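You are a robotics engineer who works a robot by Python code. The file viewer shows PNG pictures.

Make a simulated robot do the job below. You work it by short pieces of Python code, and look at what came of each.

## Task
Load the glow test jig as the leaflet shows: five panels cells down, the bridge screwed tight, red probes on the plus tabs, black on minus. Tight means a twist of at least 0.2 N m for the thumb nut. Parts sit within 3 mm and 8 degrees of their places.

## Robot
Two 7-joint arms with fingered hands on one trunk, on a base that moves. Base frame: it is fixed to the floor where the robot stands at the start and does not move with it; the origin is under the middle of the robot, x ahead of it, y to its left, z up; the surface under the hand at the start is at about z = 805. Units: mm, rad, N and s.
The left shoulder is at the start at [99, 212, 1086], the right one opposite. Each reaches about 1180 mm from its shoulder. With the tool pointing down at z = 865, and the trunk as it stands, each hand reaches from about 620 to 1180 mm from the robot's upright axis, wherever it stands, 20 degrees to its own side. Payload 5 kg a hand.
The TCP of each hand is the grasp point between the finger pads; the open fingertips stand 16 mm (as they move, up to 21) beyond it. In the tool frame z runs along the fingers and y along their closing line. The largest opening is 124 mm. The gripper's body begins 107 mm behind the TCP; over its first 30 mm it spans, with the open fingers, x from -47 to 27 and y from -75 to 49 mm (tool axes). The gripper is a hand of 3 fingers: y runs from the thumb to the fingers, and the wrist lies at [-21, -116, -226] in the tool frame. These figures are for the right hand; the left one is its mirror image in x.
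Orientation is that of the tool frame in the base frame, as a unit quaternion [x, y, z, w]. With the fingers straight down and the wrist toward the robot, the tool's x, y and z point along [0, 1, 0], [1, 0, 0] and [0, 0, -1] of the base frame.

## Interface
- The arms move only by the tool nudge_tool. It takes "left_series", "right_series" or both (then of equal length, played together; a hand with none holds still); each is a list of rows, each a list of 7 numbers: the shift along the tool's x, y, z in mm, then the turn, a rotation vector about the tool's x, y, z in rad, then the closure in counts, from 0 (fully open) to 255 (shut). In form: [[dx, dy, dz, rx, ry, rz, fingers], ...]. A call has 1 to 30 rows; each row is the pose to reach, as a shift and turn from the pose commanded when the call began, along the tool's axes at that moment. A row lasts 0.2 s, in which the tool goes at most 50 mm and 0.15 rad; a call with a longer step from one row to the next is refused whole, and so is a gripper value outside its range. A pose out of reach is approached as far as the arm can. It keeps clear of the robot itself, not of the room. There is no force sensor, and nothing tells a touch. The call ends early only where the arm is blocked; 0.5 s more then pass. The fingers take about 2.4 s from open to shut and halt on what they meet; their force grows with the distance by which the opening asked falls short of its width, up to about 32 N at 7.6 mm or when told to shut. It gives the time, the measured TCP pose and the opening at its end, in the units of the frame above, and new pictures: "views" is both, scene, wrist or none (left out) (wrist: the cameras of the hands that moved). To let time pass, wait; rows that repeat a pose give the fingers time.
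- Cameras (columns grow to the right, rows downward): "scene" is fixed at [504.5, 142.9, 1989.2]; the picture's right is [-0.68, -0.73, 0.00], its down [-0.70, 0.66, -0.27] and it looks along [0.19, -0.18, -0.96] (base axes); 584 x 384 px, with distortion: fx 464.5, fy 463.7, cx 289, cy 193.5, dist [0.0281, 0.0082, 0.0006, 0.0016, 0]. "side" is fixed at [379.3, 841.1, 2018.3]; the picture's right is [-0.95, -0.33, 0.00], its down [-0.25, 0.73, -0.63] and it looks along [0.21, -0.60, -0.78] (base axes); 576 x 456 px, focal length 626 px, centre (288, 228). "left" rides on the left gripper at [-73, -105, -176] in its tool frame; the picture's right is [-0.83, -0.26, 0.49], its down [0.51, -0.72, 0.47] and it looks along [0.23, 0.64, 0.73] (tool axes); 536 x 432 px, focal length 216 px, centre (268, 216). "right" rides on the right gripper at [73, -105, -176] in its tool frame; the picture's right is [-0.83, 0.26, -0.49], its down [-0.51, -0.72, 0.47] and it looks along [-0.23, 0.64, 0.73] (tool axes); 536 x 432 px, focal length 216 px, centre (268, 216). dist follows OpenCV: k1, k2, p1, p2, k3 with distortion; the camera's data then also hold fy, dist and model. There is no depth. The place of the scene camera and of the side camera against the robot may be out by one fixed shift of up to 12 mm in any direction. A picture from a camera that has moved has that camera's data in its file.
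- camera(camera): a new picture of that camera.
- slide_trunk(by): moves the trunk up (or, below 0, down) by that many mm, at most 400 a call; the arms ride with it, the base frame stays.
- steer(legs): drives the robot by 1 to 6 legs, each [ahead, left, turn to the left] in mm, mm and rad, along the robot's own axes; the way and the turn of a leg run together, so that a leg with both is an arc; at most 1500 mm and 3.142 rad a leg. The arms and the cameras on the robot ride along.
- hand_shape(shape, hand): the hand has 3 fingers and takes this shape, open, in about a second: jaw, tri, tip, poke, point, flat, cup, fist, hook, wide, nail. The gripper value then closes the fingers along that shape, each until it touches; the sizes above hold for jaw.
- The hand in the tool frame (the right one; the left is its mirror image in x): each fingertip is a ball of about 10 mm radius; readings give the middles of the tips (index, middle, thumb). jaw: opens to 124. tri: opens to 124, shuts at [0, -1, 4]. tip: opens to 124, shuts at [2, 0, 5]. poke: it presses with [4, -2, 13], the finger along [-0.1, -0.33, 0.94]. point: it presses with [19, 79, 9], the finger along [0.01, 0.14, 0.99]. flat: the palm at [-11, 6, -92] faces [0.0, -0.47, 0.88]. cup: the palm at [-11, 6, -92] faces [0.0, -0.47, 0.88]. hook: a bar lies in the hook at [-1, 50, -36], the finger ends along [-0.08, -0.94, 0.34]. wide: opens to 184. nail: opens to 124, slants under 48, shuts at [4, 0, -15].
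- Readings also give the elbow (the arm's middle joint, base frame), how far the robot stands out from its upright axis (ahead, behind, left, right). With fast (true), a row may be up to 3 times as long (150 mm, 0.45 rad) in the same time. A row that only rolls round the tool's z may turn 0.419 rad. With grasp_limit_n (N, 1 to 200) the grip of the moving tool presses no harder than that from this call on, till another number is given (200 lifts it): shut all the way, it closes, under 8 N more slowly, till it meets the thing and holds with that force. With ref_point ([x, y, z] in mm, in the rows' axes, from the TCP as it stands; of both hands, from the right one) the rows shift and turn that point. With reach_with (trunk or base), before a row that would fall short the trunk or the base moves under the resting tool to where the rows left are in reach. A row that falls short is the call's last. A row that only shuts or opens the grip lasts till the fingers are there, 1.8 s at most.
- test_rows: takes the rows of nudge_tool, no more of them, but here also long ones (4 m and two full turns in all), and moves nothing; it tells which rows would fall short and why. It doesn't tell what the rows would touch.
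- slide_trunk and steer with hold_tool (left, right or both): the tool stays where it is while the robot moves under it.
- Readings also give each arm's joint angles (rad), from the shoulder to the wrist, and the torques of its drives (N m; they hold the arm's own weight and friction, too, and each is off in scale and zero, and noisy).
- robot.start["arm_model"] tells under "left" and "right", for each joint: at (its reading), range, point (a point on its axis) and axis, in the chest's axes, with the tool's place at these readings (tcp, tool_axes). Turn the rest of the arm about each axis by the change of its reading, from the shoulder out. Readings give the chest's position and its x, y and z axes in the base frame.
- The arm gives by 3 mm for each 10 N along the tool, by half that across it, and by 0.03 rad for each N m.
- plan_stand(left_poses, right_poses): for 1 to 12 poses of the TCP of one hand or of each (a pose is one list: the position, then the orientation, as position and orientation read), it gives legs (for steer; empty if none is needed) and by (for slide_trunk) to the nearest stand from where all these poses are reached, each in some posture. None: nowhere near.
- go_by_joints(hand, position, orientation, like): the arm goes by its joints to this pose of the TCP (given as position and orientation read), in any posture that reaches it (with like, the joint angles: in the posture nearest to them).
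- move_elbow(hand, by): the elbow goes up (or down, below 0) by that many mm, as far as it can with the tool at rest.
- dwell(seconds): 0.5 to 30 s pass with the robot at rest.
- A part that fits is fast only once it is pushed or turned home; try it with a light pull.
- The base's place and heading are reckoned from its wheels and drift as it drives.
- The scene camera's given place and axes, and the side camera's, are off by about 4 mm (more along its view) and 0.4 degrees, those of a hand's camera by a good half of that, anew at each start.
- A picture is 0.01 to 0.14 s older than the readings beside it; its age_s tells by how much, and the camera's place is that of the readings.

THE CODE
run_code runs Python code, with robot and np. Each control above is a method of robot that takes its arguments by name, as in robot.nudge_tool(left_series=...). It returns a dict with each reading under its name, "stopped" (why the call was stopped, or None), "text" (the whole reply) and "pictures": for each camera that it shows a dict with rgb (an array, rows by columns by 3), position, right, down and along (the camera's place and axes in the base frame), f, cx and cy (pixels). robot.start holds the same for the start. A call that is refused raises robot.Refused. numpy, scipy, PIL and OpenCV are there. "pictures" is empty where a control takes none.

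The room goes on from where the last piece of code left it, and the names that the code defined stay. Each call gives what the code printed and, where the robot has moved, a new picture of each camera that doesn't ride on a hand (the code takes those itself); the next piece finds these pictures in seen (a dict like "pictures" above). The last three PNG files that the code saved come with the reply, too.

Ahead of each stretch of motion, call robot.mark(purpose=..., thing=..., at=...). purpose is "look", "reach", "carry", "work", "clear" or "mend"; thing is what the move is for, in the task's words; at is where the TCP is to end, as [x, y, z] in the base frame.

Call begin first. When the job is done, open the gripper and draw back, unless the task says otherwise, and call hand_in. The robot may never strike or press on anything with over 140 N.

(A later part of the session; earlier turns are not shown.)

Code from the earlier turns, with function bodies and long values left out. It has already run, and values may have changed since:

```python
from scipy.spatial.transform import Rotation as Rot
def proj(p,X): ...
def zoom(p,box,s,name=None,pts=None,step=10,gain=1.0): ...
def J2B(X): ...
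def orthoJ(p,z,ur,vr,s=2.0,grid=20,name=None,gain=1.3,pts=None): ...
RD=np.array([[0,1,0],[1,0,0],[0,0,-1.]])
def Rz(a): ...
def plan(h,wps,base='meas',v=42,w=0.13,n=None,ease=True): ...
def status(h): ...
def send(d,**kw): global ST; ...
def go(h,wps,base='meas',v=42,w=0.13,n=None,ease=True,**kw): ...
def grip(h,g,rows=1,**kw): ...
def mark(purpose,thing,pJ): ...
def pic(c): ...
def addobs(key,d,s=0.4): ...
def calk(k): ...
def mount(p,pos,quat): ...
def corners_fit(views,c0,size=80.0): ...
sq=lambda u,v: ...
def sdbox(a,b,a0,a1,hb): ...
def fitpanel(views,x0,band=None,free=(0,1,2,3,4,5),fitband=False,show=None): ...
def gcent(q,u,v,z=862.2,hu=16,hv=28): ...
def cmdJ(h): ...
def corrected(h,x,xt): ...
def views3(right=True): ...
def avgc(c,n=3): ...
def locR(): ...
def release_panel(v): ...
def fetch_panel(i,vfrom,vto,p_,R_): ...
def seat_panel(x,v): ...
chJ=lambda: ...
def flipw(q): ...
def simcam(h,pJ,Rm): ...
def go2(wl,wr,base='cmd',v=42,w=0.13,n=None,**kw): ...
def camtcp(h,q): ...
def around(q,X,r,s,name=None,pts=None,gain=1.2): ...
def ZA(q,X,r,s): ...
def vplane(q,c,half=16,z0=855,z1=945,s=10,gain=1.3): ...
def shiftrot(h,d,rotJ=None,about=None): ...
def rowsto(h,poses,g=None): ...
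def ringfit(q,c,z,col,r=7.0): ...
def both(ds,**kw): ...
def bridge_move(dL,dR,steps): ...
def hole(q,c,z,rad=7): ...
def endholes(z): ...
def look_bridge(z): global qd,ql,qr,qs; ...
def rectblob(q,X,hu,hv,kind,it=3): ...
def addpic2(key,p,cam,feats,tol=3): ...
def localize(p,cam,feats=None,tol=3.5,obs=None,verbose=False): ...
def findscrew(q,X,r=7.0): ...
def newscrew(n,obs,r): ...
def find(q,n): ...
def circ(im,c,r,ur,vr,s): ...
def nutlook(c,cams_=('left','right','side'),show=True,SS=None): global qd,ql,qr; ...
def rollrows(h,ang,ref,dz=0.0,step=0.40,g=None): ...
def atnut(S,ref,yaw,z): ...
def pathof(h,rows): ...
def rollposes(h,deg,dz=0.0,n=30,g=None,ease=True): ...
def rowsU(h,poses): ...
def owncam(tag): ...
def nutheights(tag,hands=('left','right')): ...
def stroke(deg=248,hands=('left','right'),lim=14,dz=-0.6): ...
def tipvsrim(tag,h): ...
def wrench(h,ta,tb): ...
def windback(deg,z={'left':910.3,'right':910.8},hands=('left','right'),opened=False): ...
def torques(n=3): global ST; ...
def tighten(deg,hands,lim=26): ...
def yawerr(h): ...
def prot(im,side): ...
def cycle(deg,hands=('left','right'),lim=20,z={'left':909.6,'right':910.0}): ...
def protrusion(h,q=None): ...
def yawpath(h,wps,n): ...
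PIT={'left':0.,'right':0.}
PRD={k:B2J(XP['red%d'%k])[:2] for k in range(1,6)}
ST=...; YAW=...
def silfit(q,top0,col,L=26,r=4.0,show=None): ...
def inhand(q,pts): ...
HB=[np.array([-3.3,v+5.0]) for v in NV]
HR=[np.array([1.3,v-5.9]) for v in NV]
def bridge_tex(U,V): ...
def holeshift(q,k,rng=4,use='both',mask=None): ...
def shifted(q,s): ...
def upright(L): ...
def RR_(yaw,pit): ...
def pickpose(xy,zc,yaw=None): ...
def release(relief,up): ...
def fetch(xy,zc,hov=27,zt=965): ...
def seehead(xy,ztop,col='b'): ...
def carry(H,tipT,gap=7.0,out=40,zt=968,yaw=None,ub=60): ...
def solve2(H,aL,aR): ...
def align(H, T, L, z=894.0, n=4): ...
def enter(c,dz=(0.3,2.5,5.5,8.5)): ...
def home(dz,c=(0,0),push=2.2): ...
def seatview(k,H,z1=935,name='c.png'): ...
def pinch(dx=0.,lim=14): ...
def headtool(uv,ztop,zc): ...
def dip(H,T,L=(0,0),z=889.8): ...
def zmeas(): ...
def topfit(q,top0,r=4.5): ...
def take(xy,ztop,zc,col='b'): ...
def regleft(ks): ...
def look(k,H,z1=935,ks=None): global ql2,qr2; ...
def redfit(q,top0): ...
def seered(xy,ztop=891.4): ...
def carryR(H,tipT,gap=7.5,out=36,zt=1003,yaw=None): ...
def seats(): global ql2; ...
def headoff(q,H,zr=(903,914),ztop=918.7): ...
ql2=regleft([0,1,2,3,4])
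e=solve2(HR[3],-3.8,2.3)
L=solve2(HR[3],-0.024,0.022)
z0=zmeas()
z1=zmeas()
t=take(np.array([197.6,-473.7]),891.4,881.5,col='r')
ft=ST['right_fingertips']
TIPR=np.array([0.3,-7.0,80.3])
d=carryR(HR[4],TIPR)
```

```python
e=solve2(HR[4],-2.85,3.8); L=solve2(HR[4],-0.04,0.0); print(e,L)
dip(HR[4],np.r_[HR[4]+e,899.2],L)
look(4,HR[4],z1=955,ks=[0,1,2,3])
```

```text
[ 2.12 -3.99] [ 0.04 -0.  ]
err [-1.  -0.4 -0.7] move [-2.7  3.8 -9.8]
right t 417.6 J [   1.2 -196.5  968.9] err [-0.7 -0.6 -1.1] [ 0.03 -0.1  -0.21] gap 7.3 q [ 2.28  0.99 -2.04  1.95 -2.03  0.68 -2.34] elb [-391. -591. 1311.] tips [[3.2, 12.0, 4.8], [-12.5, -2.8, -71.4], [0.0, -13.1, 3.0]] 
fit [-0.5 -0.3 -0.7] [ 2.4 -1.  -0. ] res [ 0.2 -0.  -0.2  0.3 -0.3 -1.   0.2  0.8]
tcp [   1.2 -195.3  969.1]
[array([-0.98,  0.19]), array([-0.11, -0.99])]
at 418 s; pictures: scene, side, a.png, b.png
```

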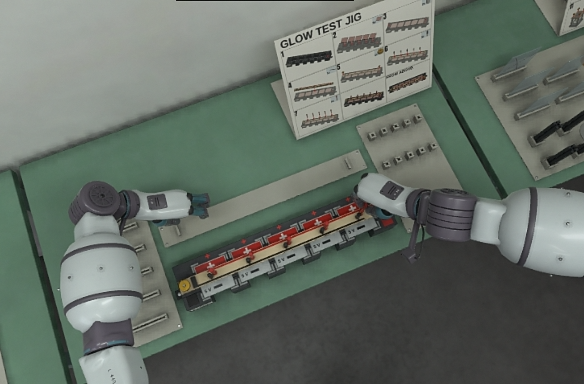

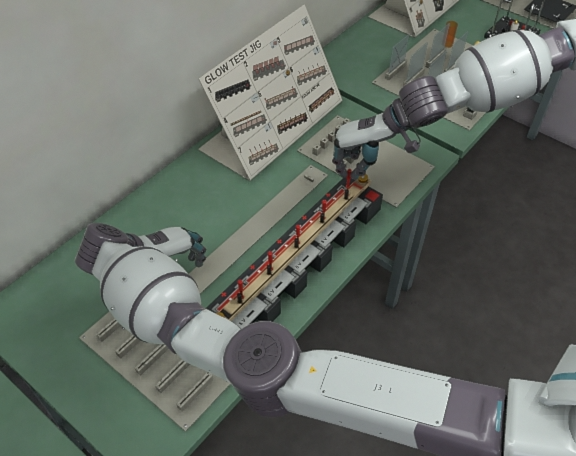

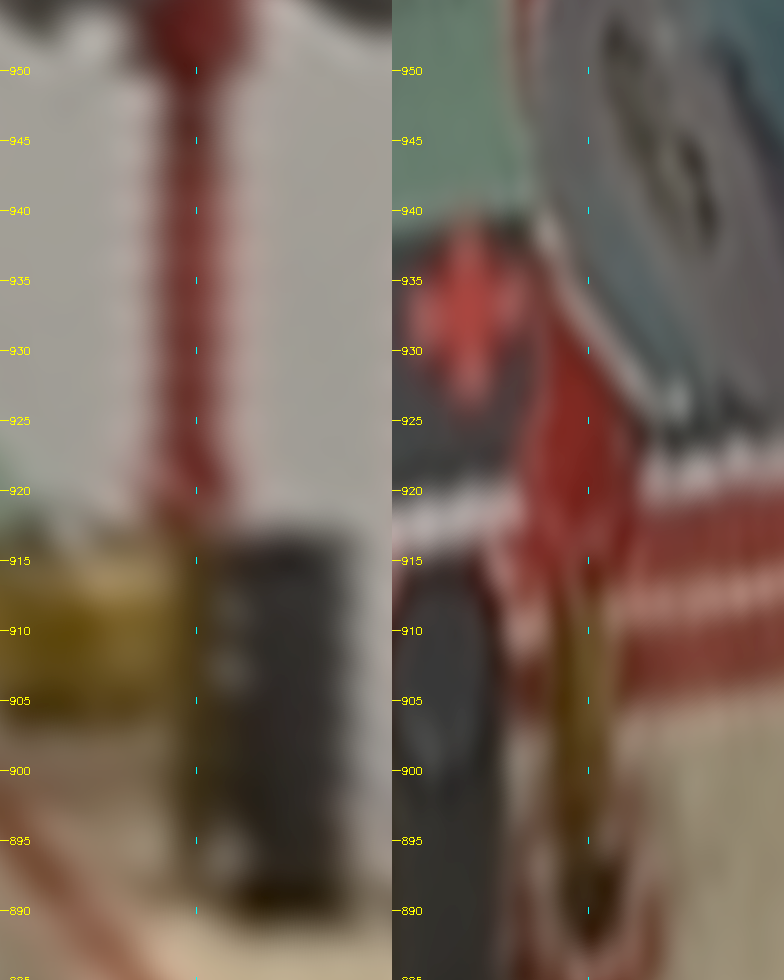

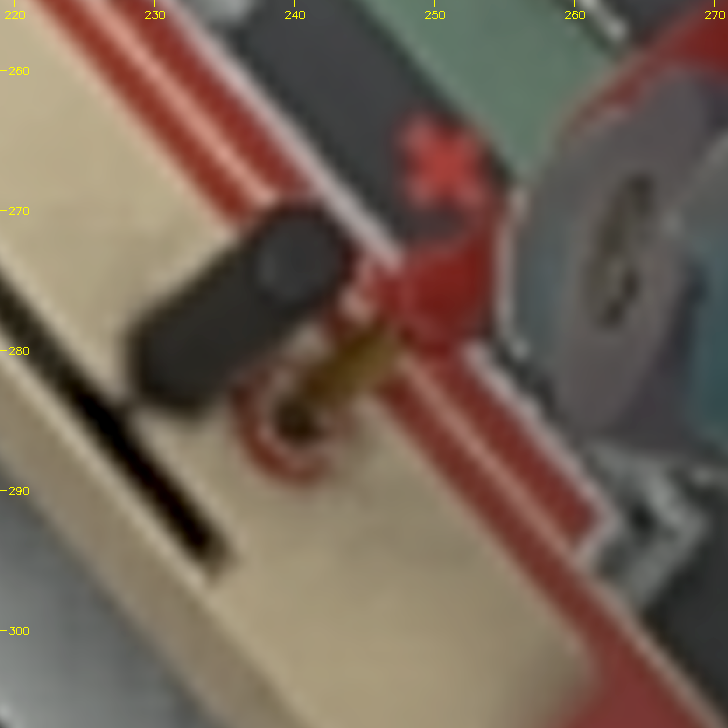

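```python
z0=zmeas(); home(27.2,(-0.3,-0.7),push=2.2); z1=zmeas(); print('went',z0-z1)
assert z0-z1>25.8
release(0.5,45)
seats()
qr=localize(avgc('right',6),'right',verbose=True)
pts=J2B(np.array([np.r_[h_,z] for h_ in HB for z in(891.7,918.7)]+[np.r_[h_,z] for h_ in HR for z in(891.7,950.0)]))
zoom(qr,(40,60,300,330),4,'a.png',proj(qr,pts))
zoom(ql2,(230,20,536,220),4,'b.png')
```

```text
right t 419.5 J [   1.8 -196.8  941. ] err [ 0.3 -0.2  0.4] [ 0.03 -0.1  -0.21] gap 7.6 q [ 2.25  0.98 -2.06  1.94 -2.09  0.65 -2.3 ] elb [-385. -593. 1300.] tips [[3.2, 12.0, 4.8], [-12.5, -2.8, -71.4], [0.0, -13.1, 3.0]] 
wrench [-3.4  0.1 -2.7] camtcp [   1.  -194.5  941.6] cmd [   1.6 -196.6  940.6]
went 27.85029955280322
right t 422.3 J [   2.5 -197.   985.5] err [ 1.  -0.4 -0.6] [ 0.03 -0.1  -0.21] gap 31.7 q [ 2.33  1.   -2.06  1.96 -1.99  0.69 -2.36] elb [-393. -595. 1319.] tips [[1.1, 25.1, 5.0], [-13.0, -4.1, -56.4], [0.2, -26.1, 2.7]] 
1 -0.4 15.6 1.14
2 -0.45 14.8 1.3
3 -0.5 13.8 1.73
fit [-0.3 -0.  -0.6] [ 2.2 -1.  -0.5] res [ 0.  -0.1 -0.  -0.3 -0.   0.4]
loc [-0.4  0.5  1.  -2.4  0.8  0.5] {'min1': [0.0, 0.0], 'min2': [0.0, -0.1], 'plus2': [-0.1, -0.0], 'min3': [0.1, 0.0], 'plus3': [-0.1, -0.0], 'min4': [-0.0, -0.0], 'plus4': [-0.1, -0.0], 'min5': [0.1, -0.1], 'redsq': [0.1, 0.1]}
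at 422 s; pictures: scene, side, c.png, a.png, b.png
```

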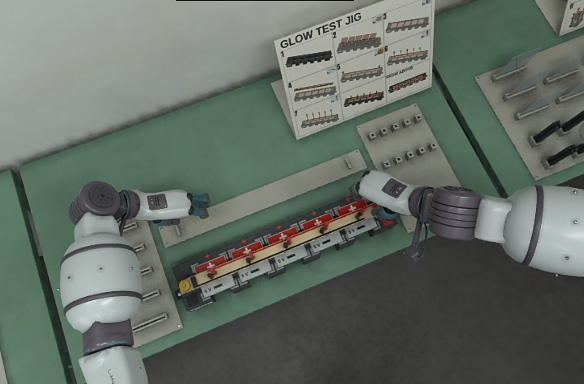

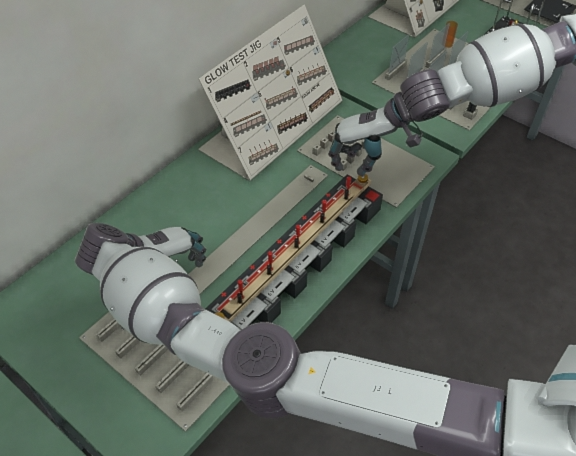

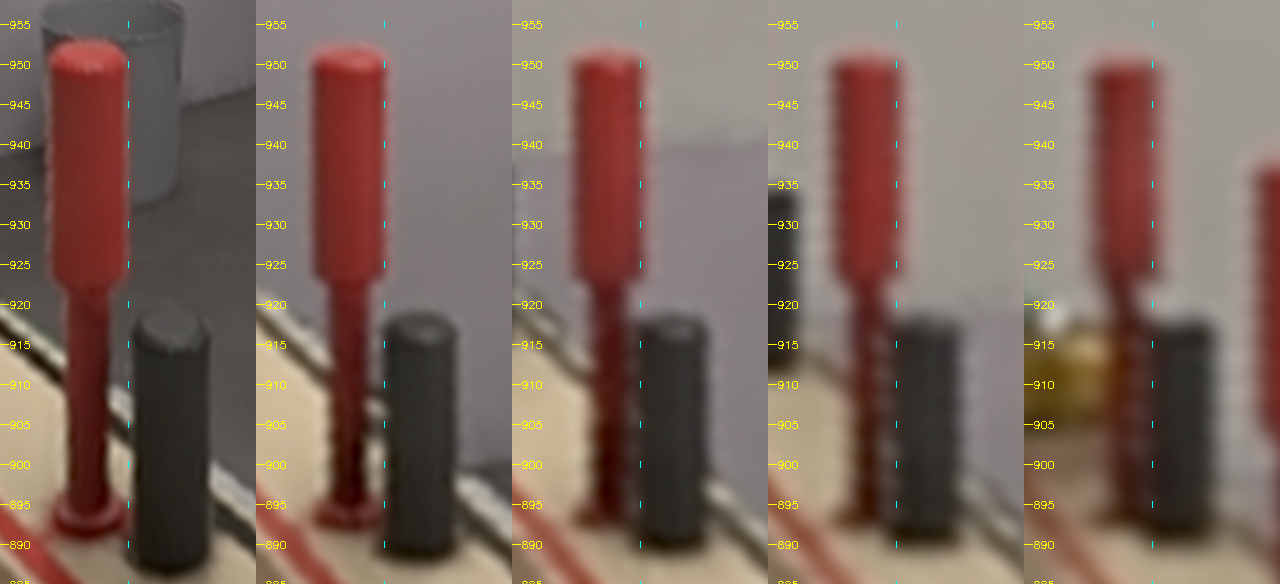

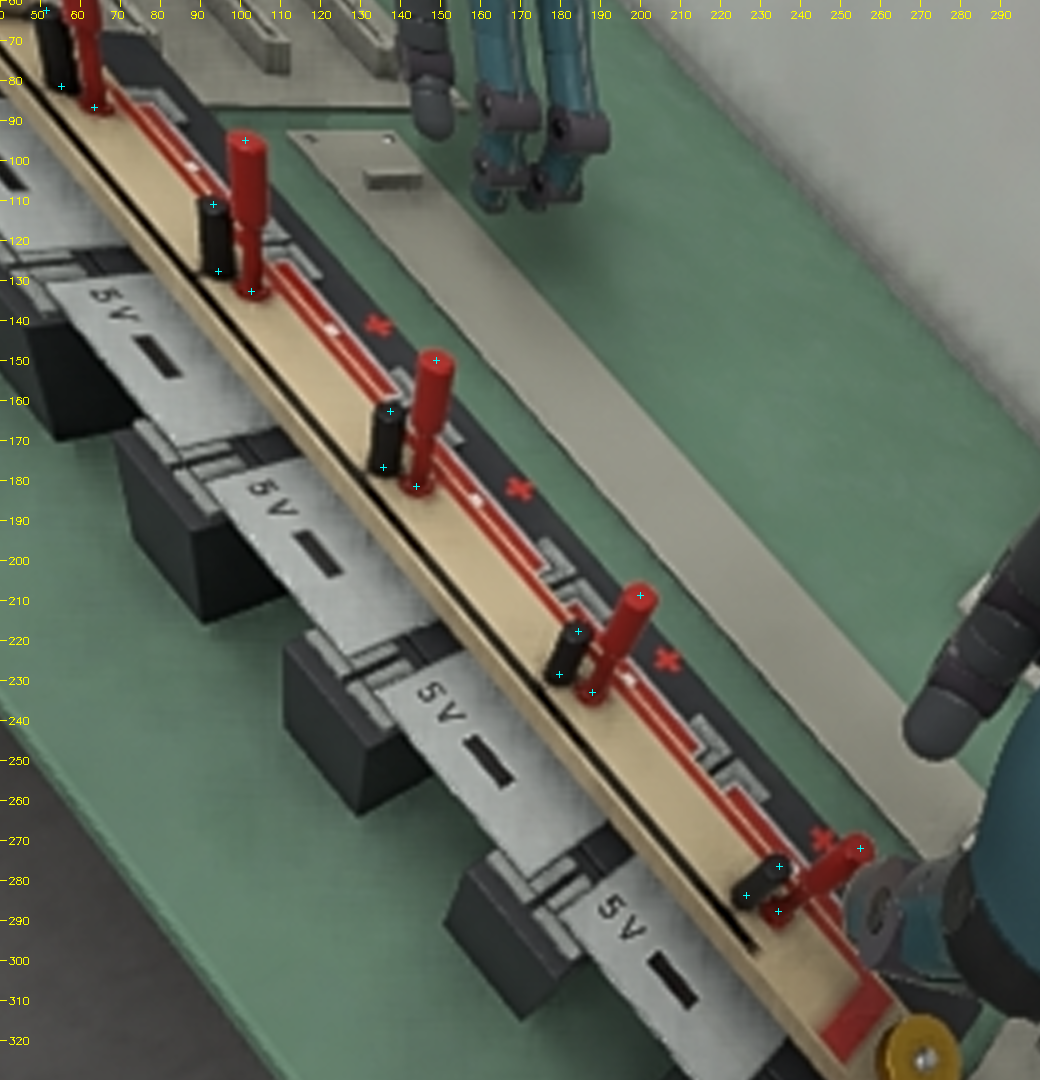

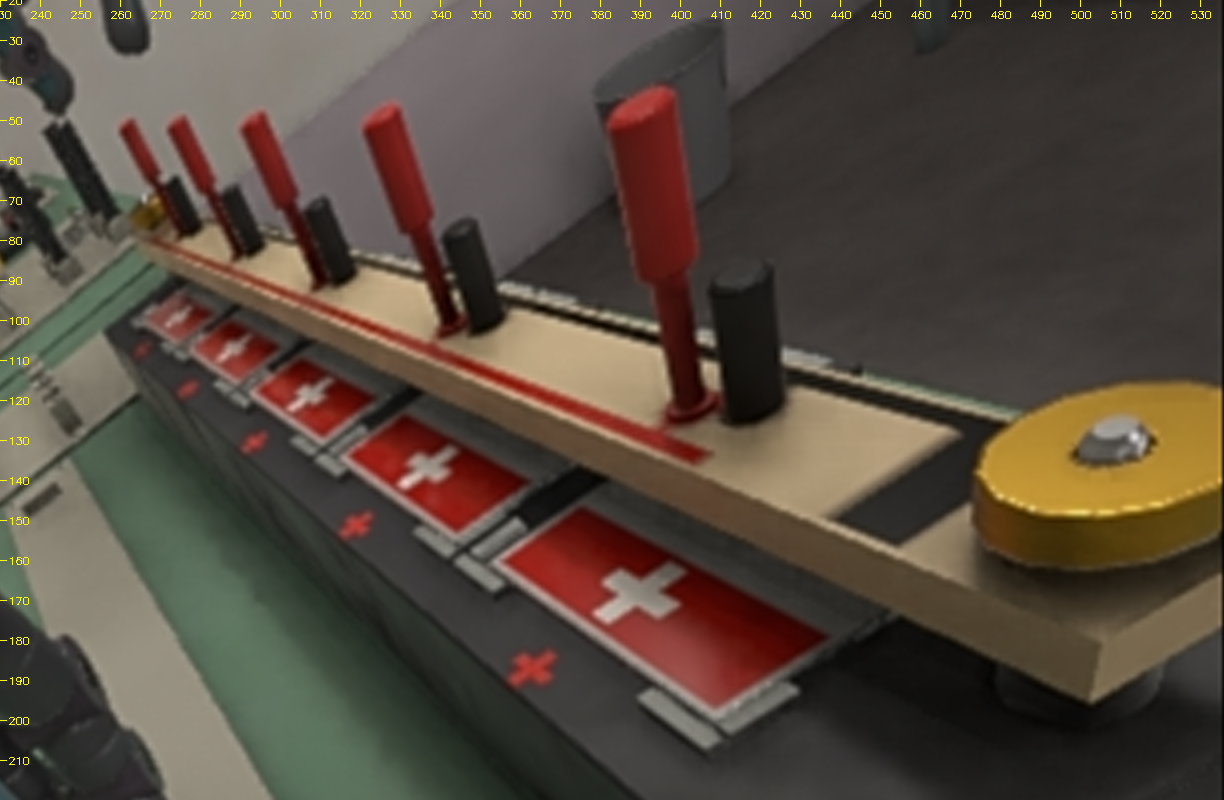

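```python
p,Rm=cmdJ('right'); e=Rot.from_matrix(Rm@RD.T).as_euler('ZYX',degrees=True); YAW['right']=e[0]; PIT['right']=-e[1]
YAW['left']=-95.; PIT['left']=10.
endR=np.array([-110,-320,1075.]); endL=np.array([-60,400,1075.])
pr=yawpath('right',[(p+[-8,-10,40],e[0]-2,6,150,4),(endR,5,6,0,9)],13)
pl=yawpath('left',[((150,235,975),-90,10,110,4.5),((70,315,1045),-72,8,55,4),(endL,-50,6,0,4.5)],13)
d={'left':rowsU('left',pl),'right':rowsU('right',pr)}
r=robot.test_rows(left_series=d['left'][0],right_series=d['right'][0]); print(r['text'][:300])
print(np.round([a[0] for a in pl]).astype(int).tolist())
assert r['text'].startswith('every row')
mark('clear','glow test jig',endR); send(d)
qa=avgc('scene',8); qb=avgc('side',8)
zoom(qb,(190,0,440,350),3,'a.png'); orthoJ(qa,863,(-70,70),(-320,320),s=2.0,name='b.png'); zoom(qa,(270,0,440,145),7,'c.png')
```

```text
every row is in reach
left fingertips at the last pose, as now bent (base frame): [[724.0, 376.0, 1074.0], [748.0, 384.0, 1074.0], [709.0, 445.0, 1068.0]]
right fingertips at the last pose, as now bent (base frame): [[452.0, -252.0, 1072.0], [414.0, -256.0, 1131.0], [403.0, -240.0, 1069.0]]
[[164, 202, 883], [162, 208, 912], [158, 218, 939], [153, 229, 963], [146, 242, 986], [128, 262, 1007], [104, 285, 1027], [77, 309, 1042], [51, 330, 1052], [22, 350, 1062], [-9, 370, 1069], [-42, 390, 1074], [-60, 400, 1075]]
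left t 425.4 J [ -63.5  398.3 1076.1] err [-3.5 -1.7  1.1] [ 0.23 -0.26  0.04] gap 112.3 q [ 1.96  1.37 -1.41  1.82  1.92 -0.98 -0.52] elb [-549.  674. 1247.] tips [[-8.2, 65.9, 5.4], [16.0, 64.2, 4.7], [1.3, -66.6, 3.8]] 
right t 425.4 J [-110.9 -320.1 1073.5] err [-0.9 -0.1 -1.5] [ 0.42 -0.05 -0.17] gap 87.9 q [ 2.53  1.37 -2.03  2.28 -2.08  1.04 -2.16] elb [-554. -672. 1297.] tips [[-0.3, 54.7, 4.8], [-13.0, -4.1, -56.4], [0.5, -56.1, 3.5]]
at 429 s; pictures: scene, side, a.png, b.png, c.png
```

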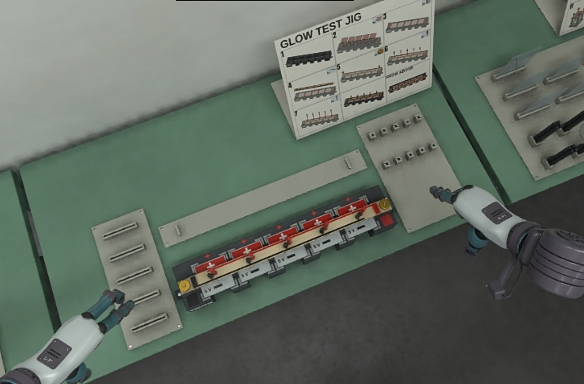

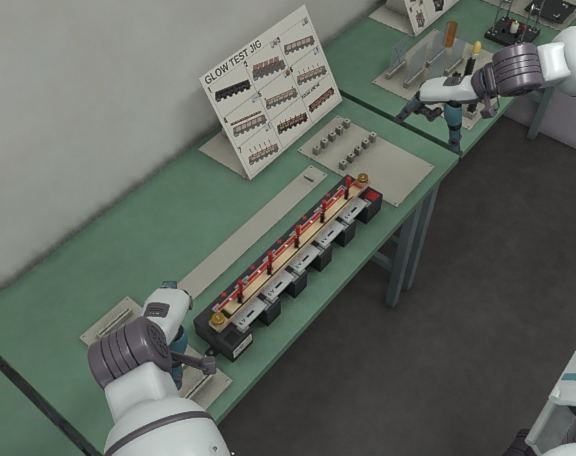

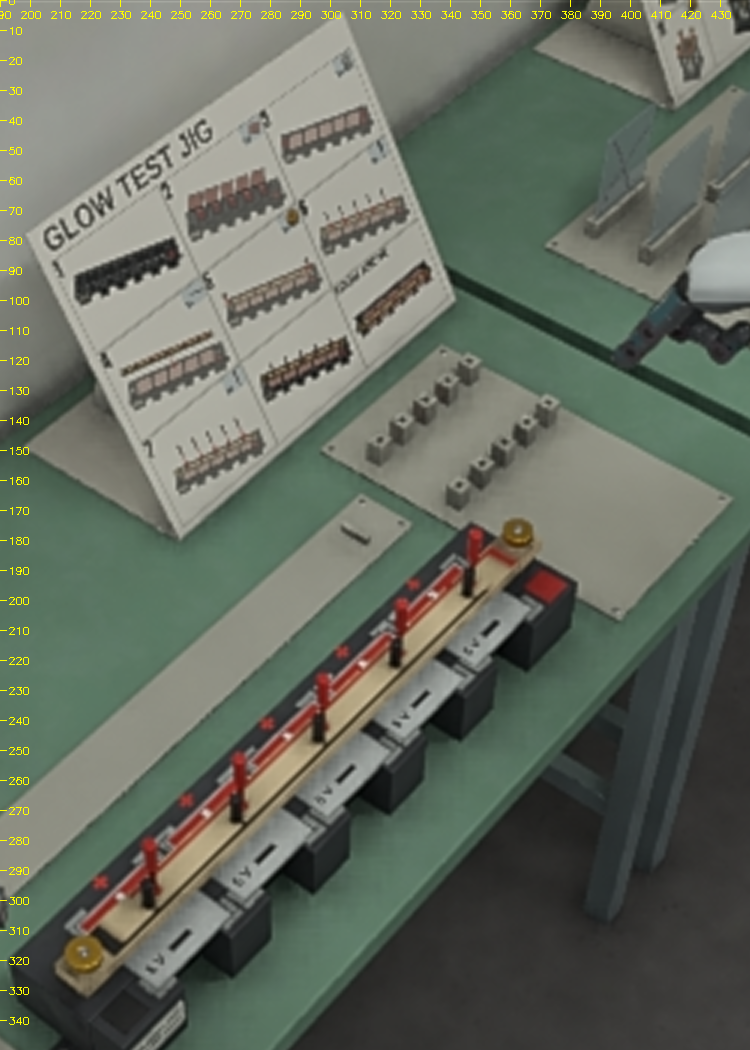

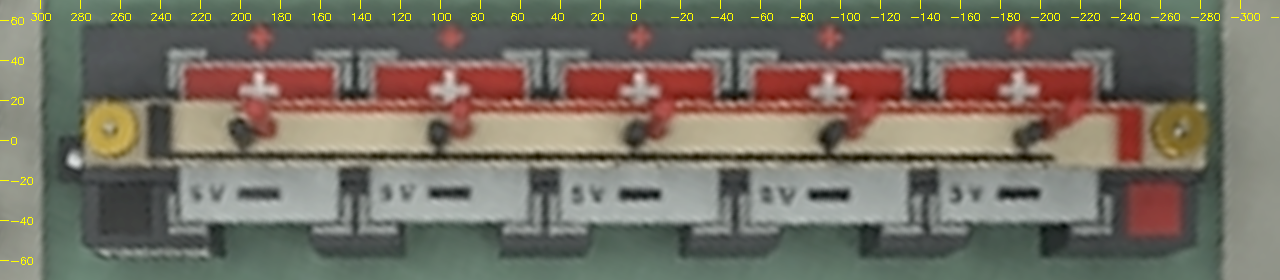

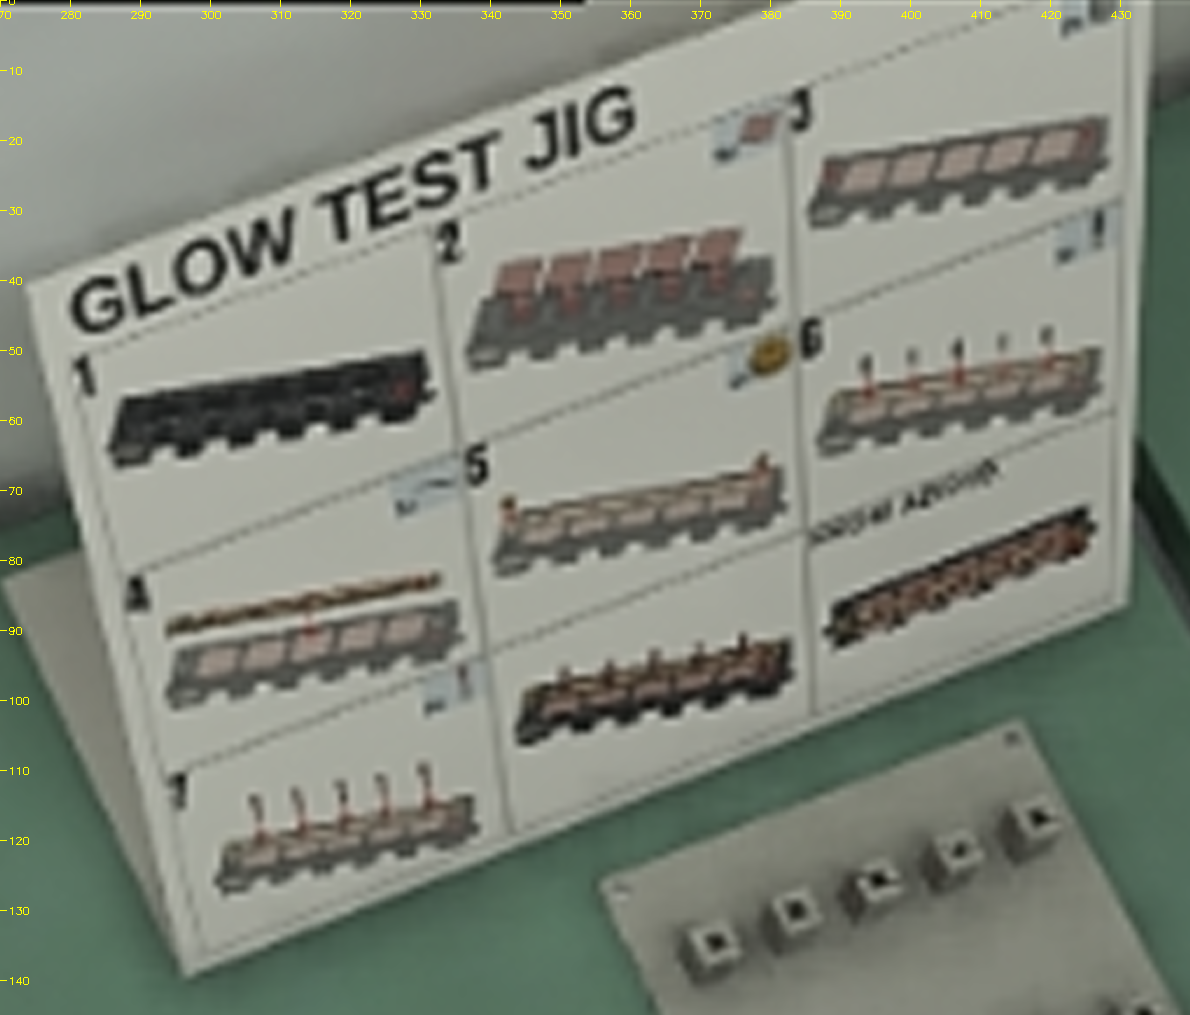

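Request:
hand_in()

```text
Handed in.
```

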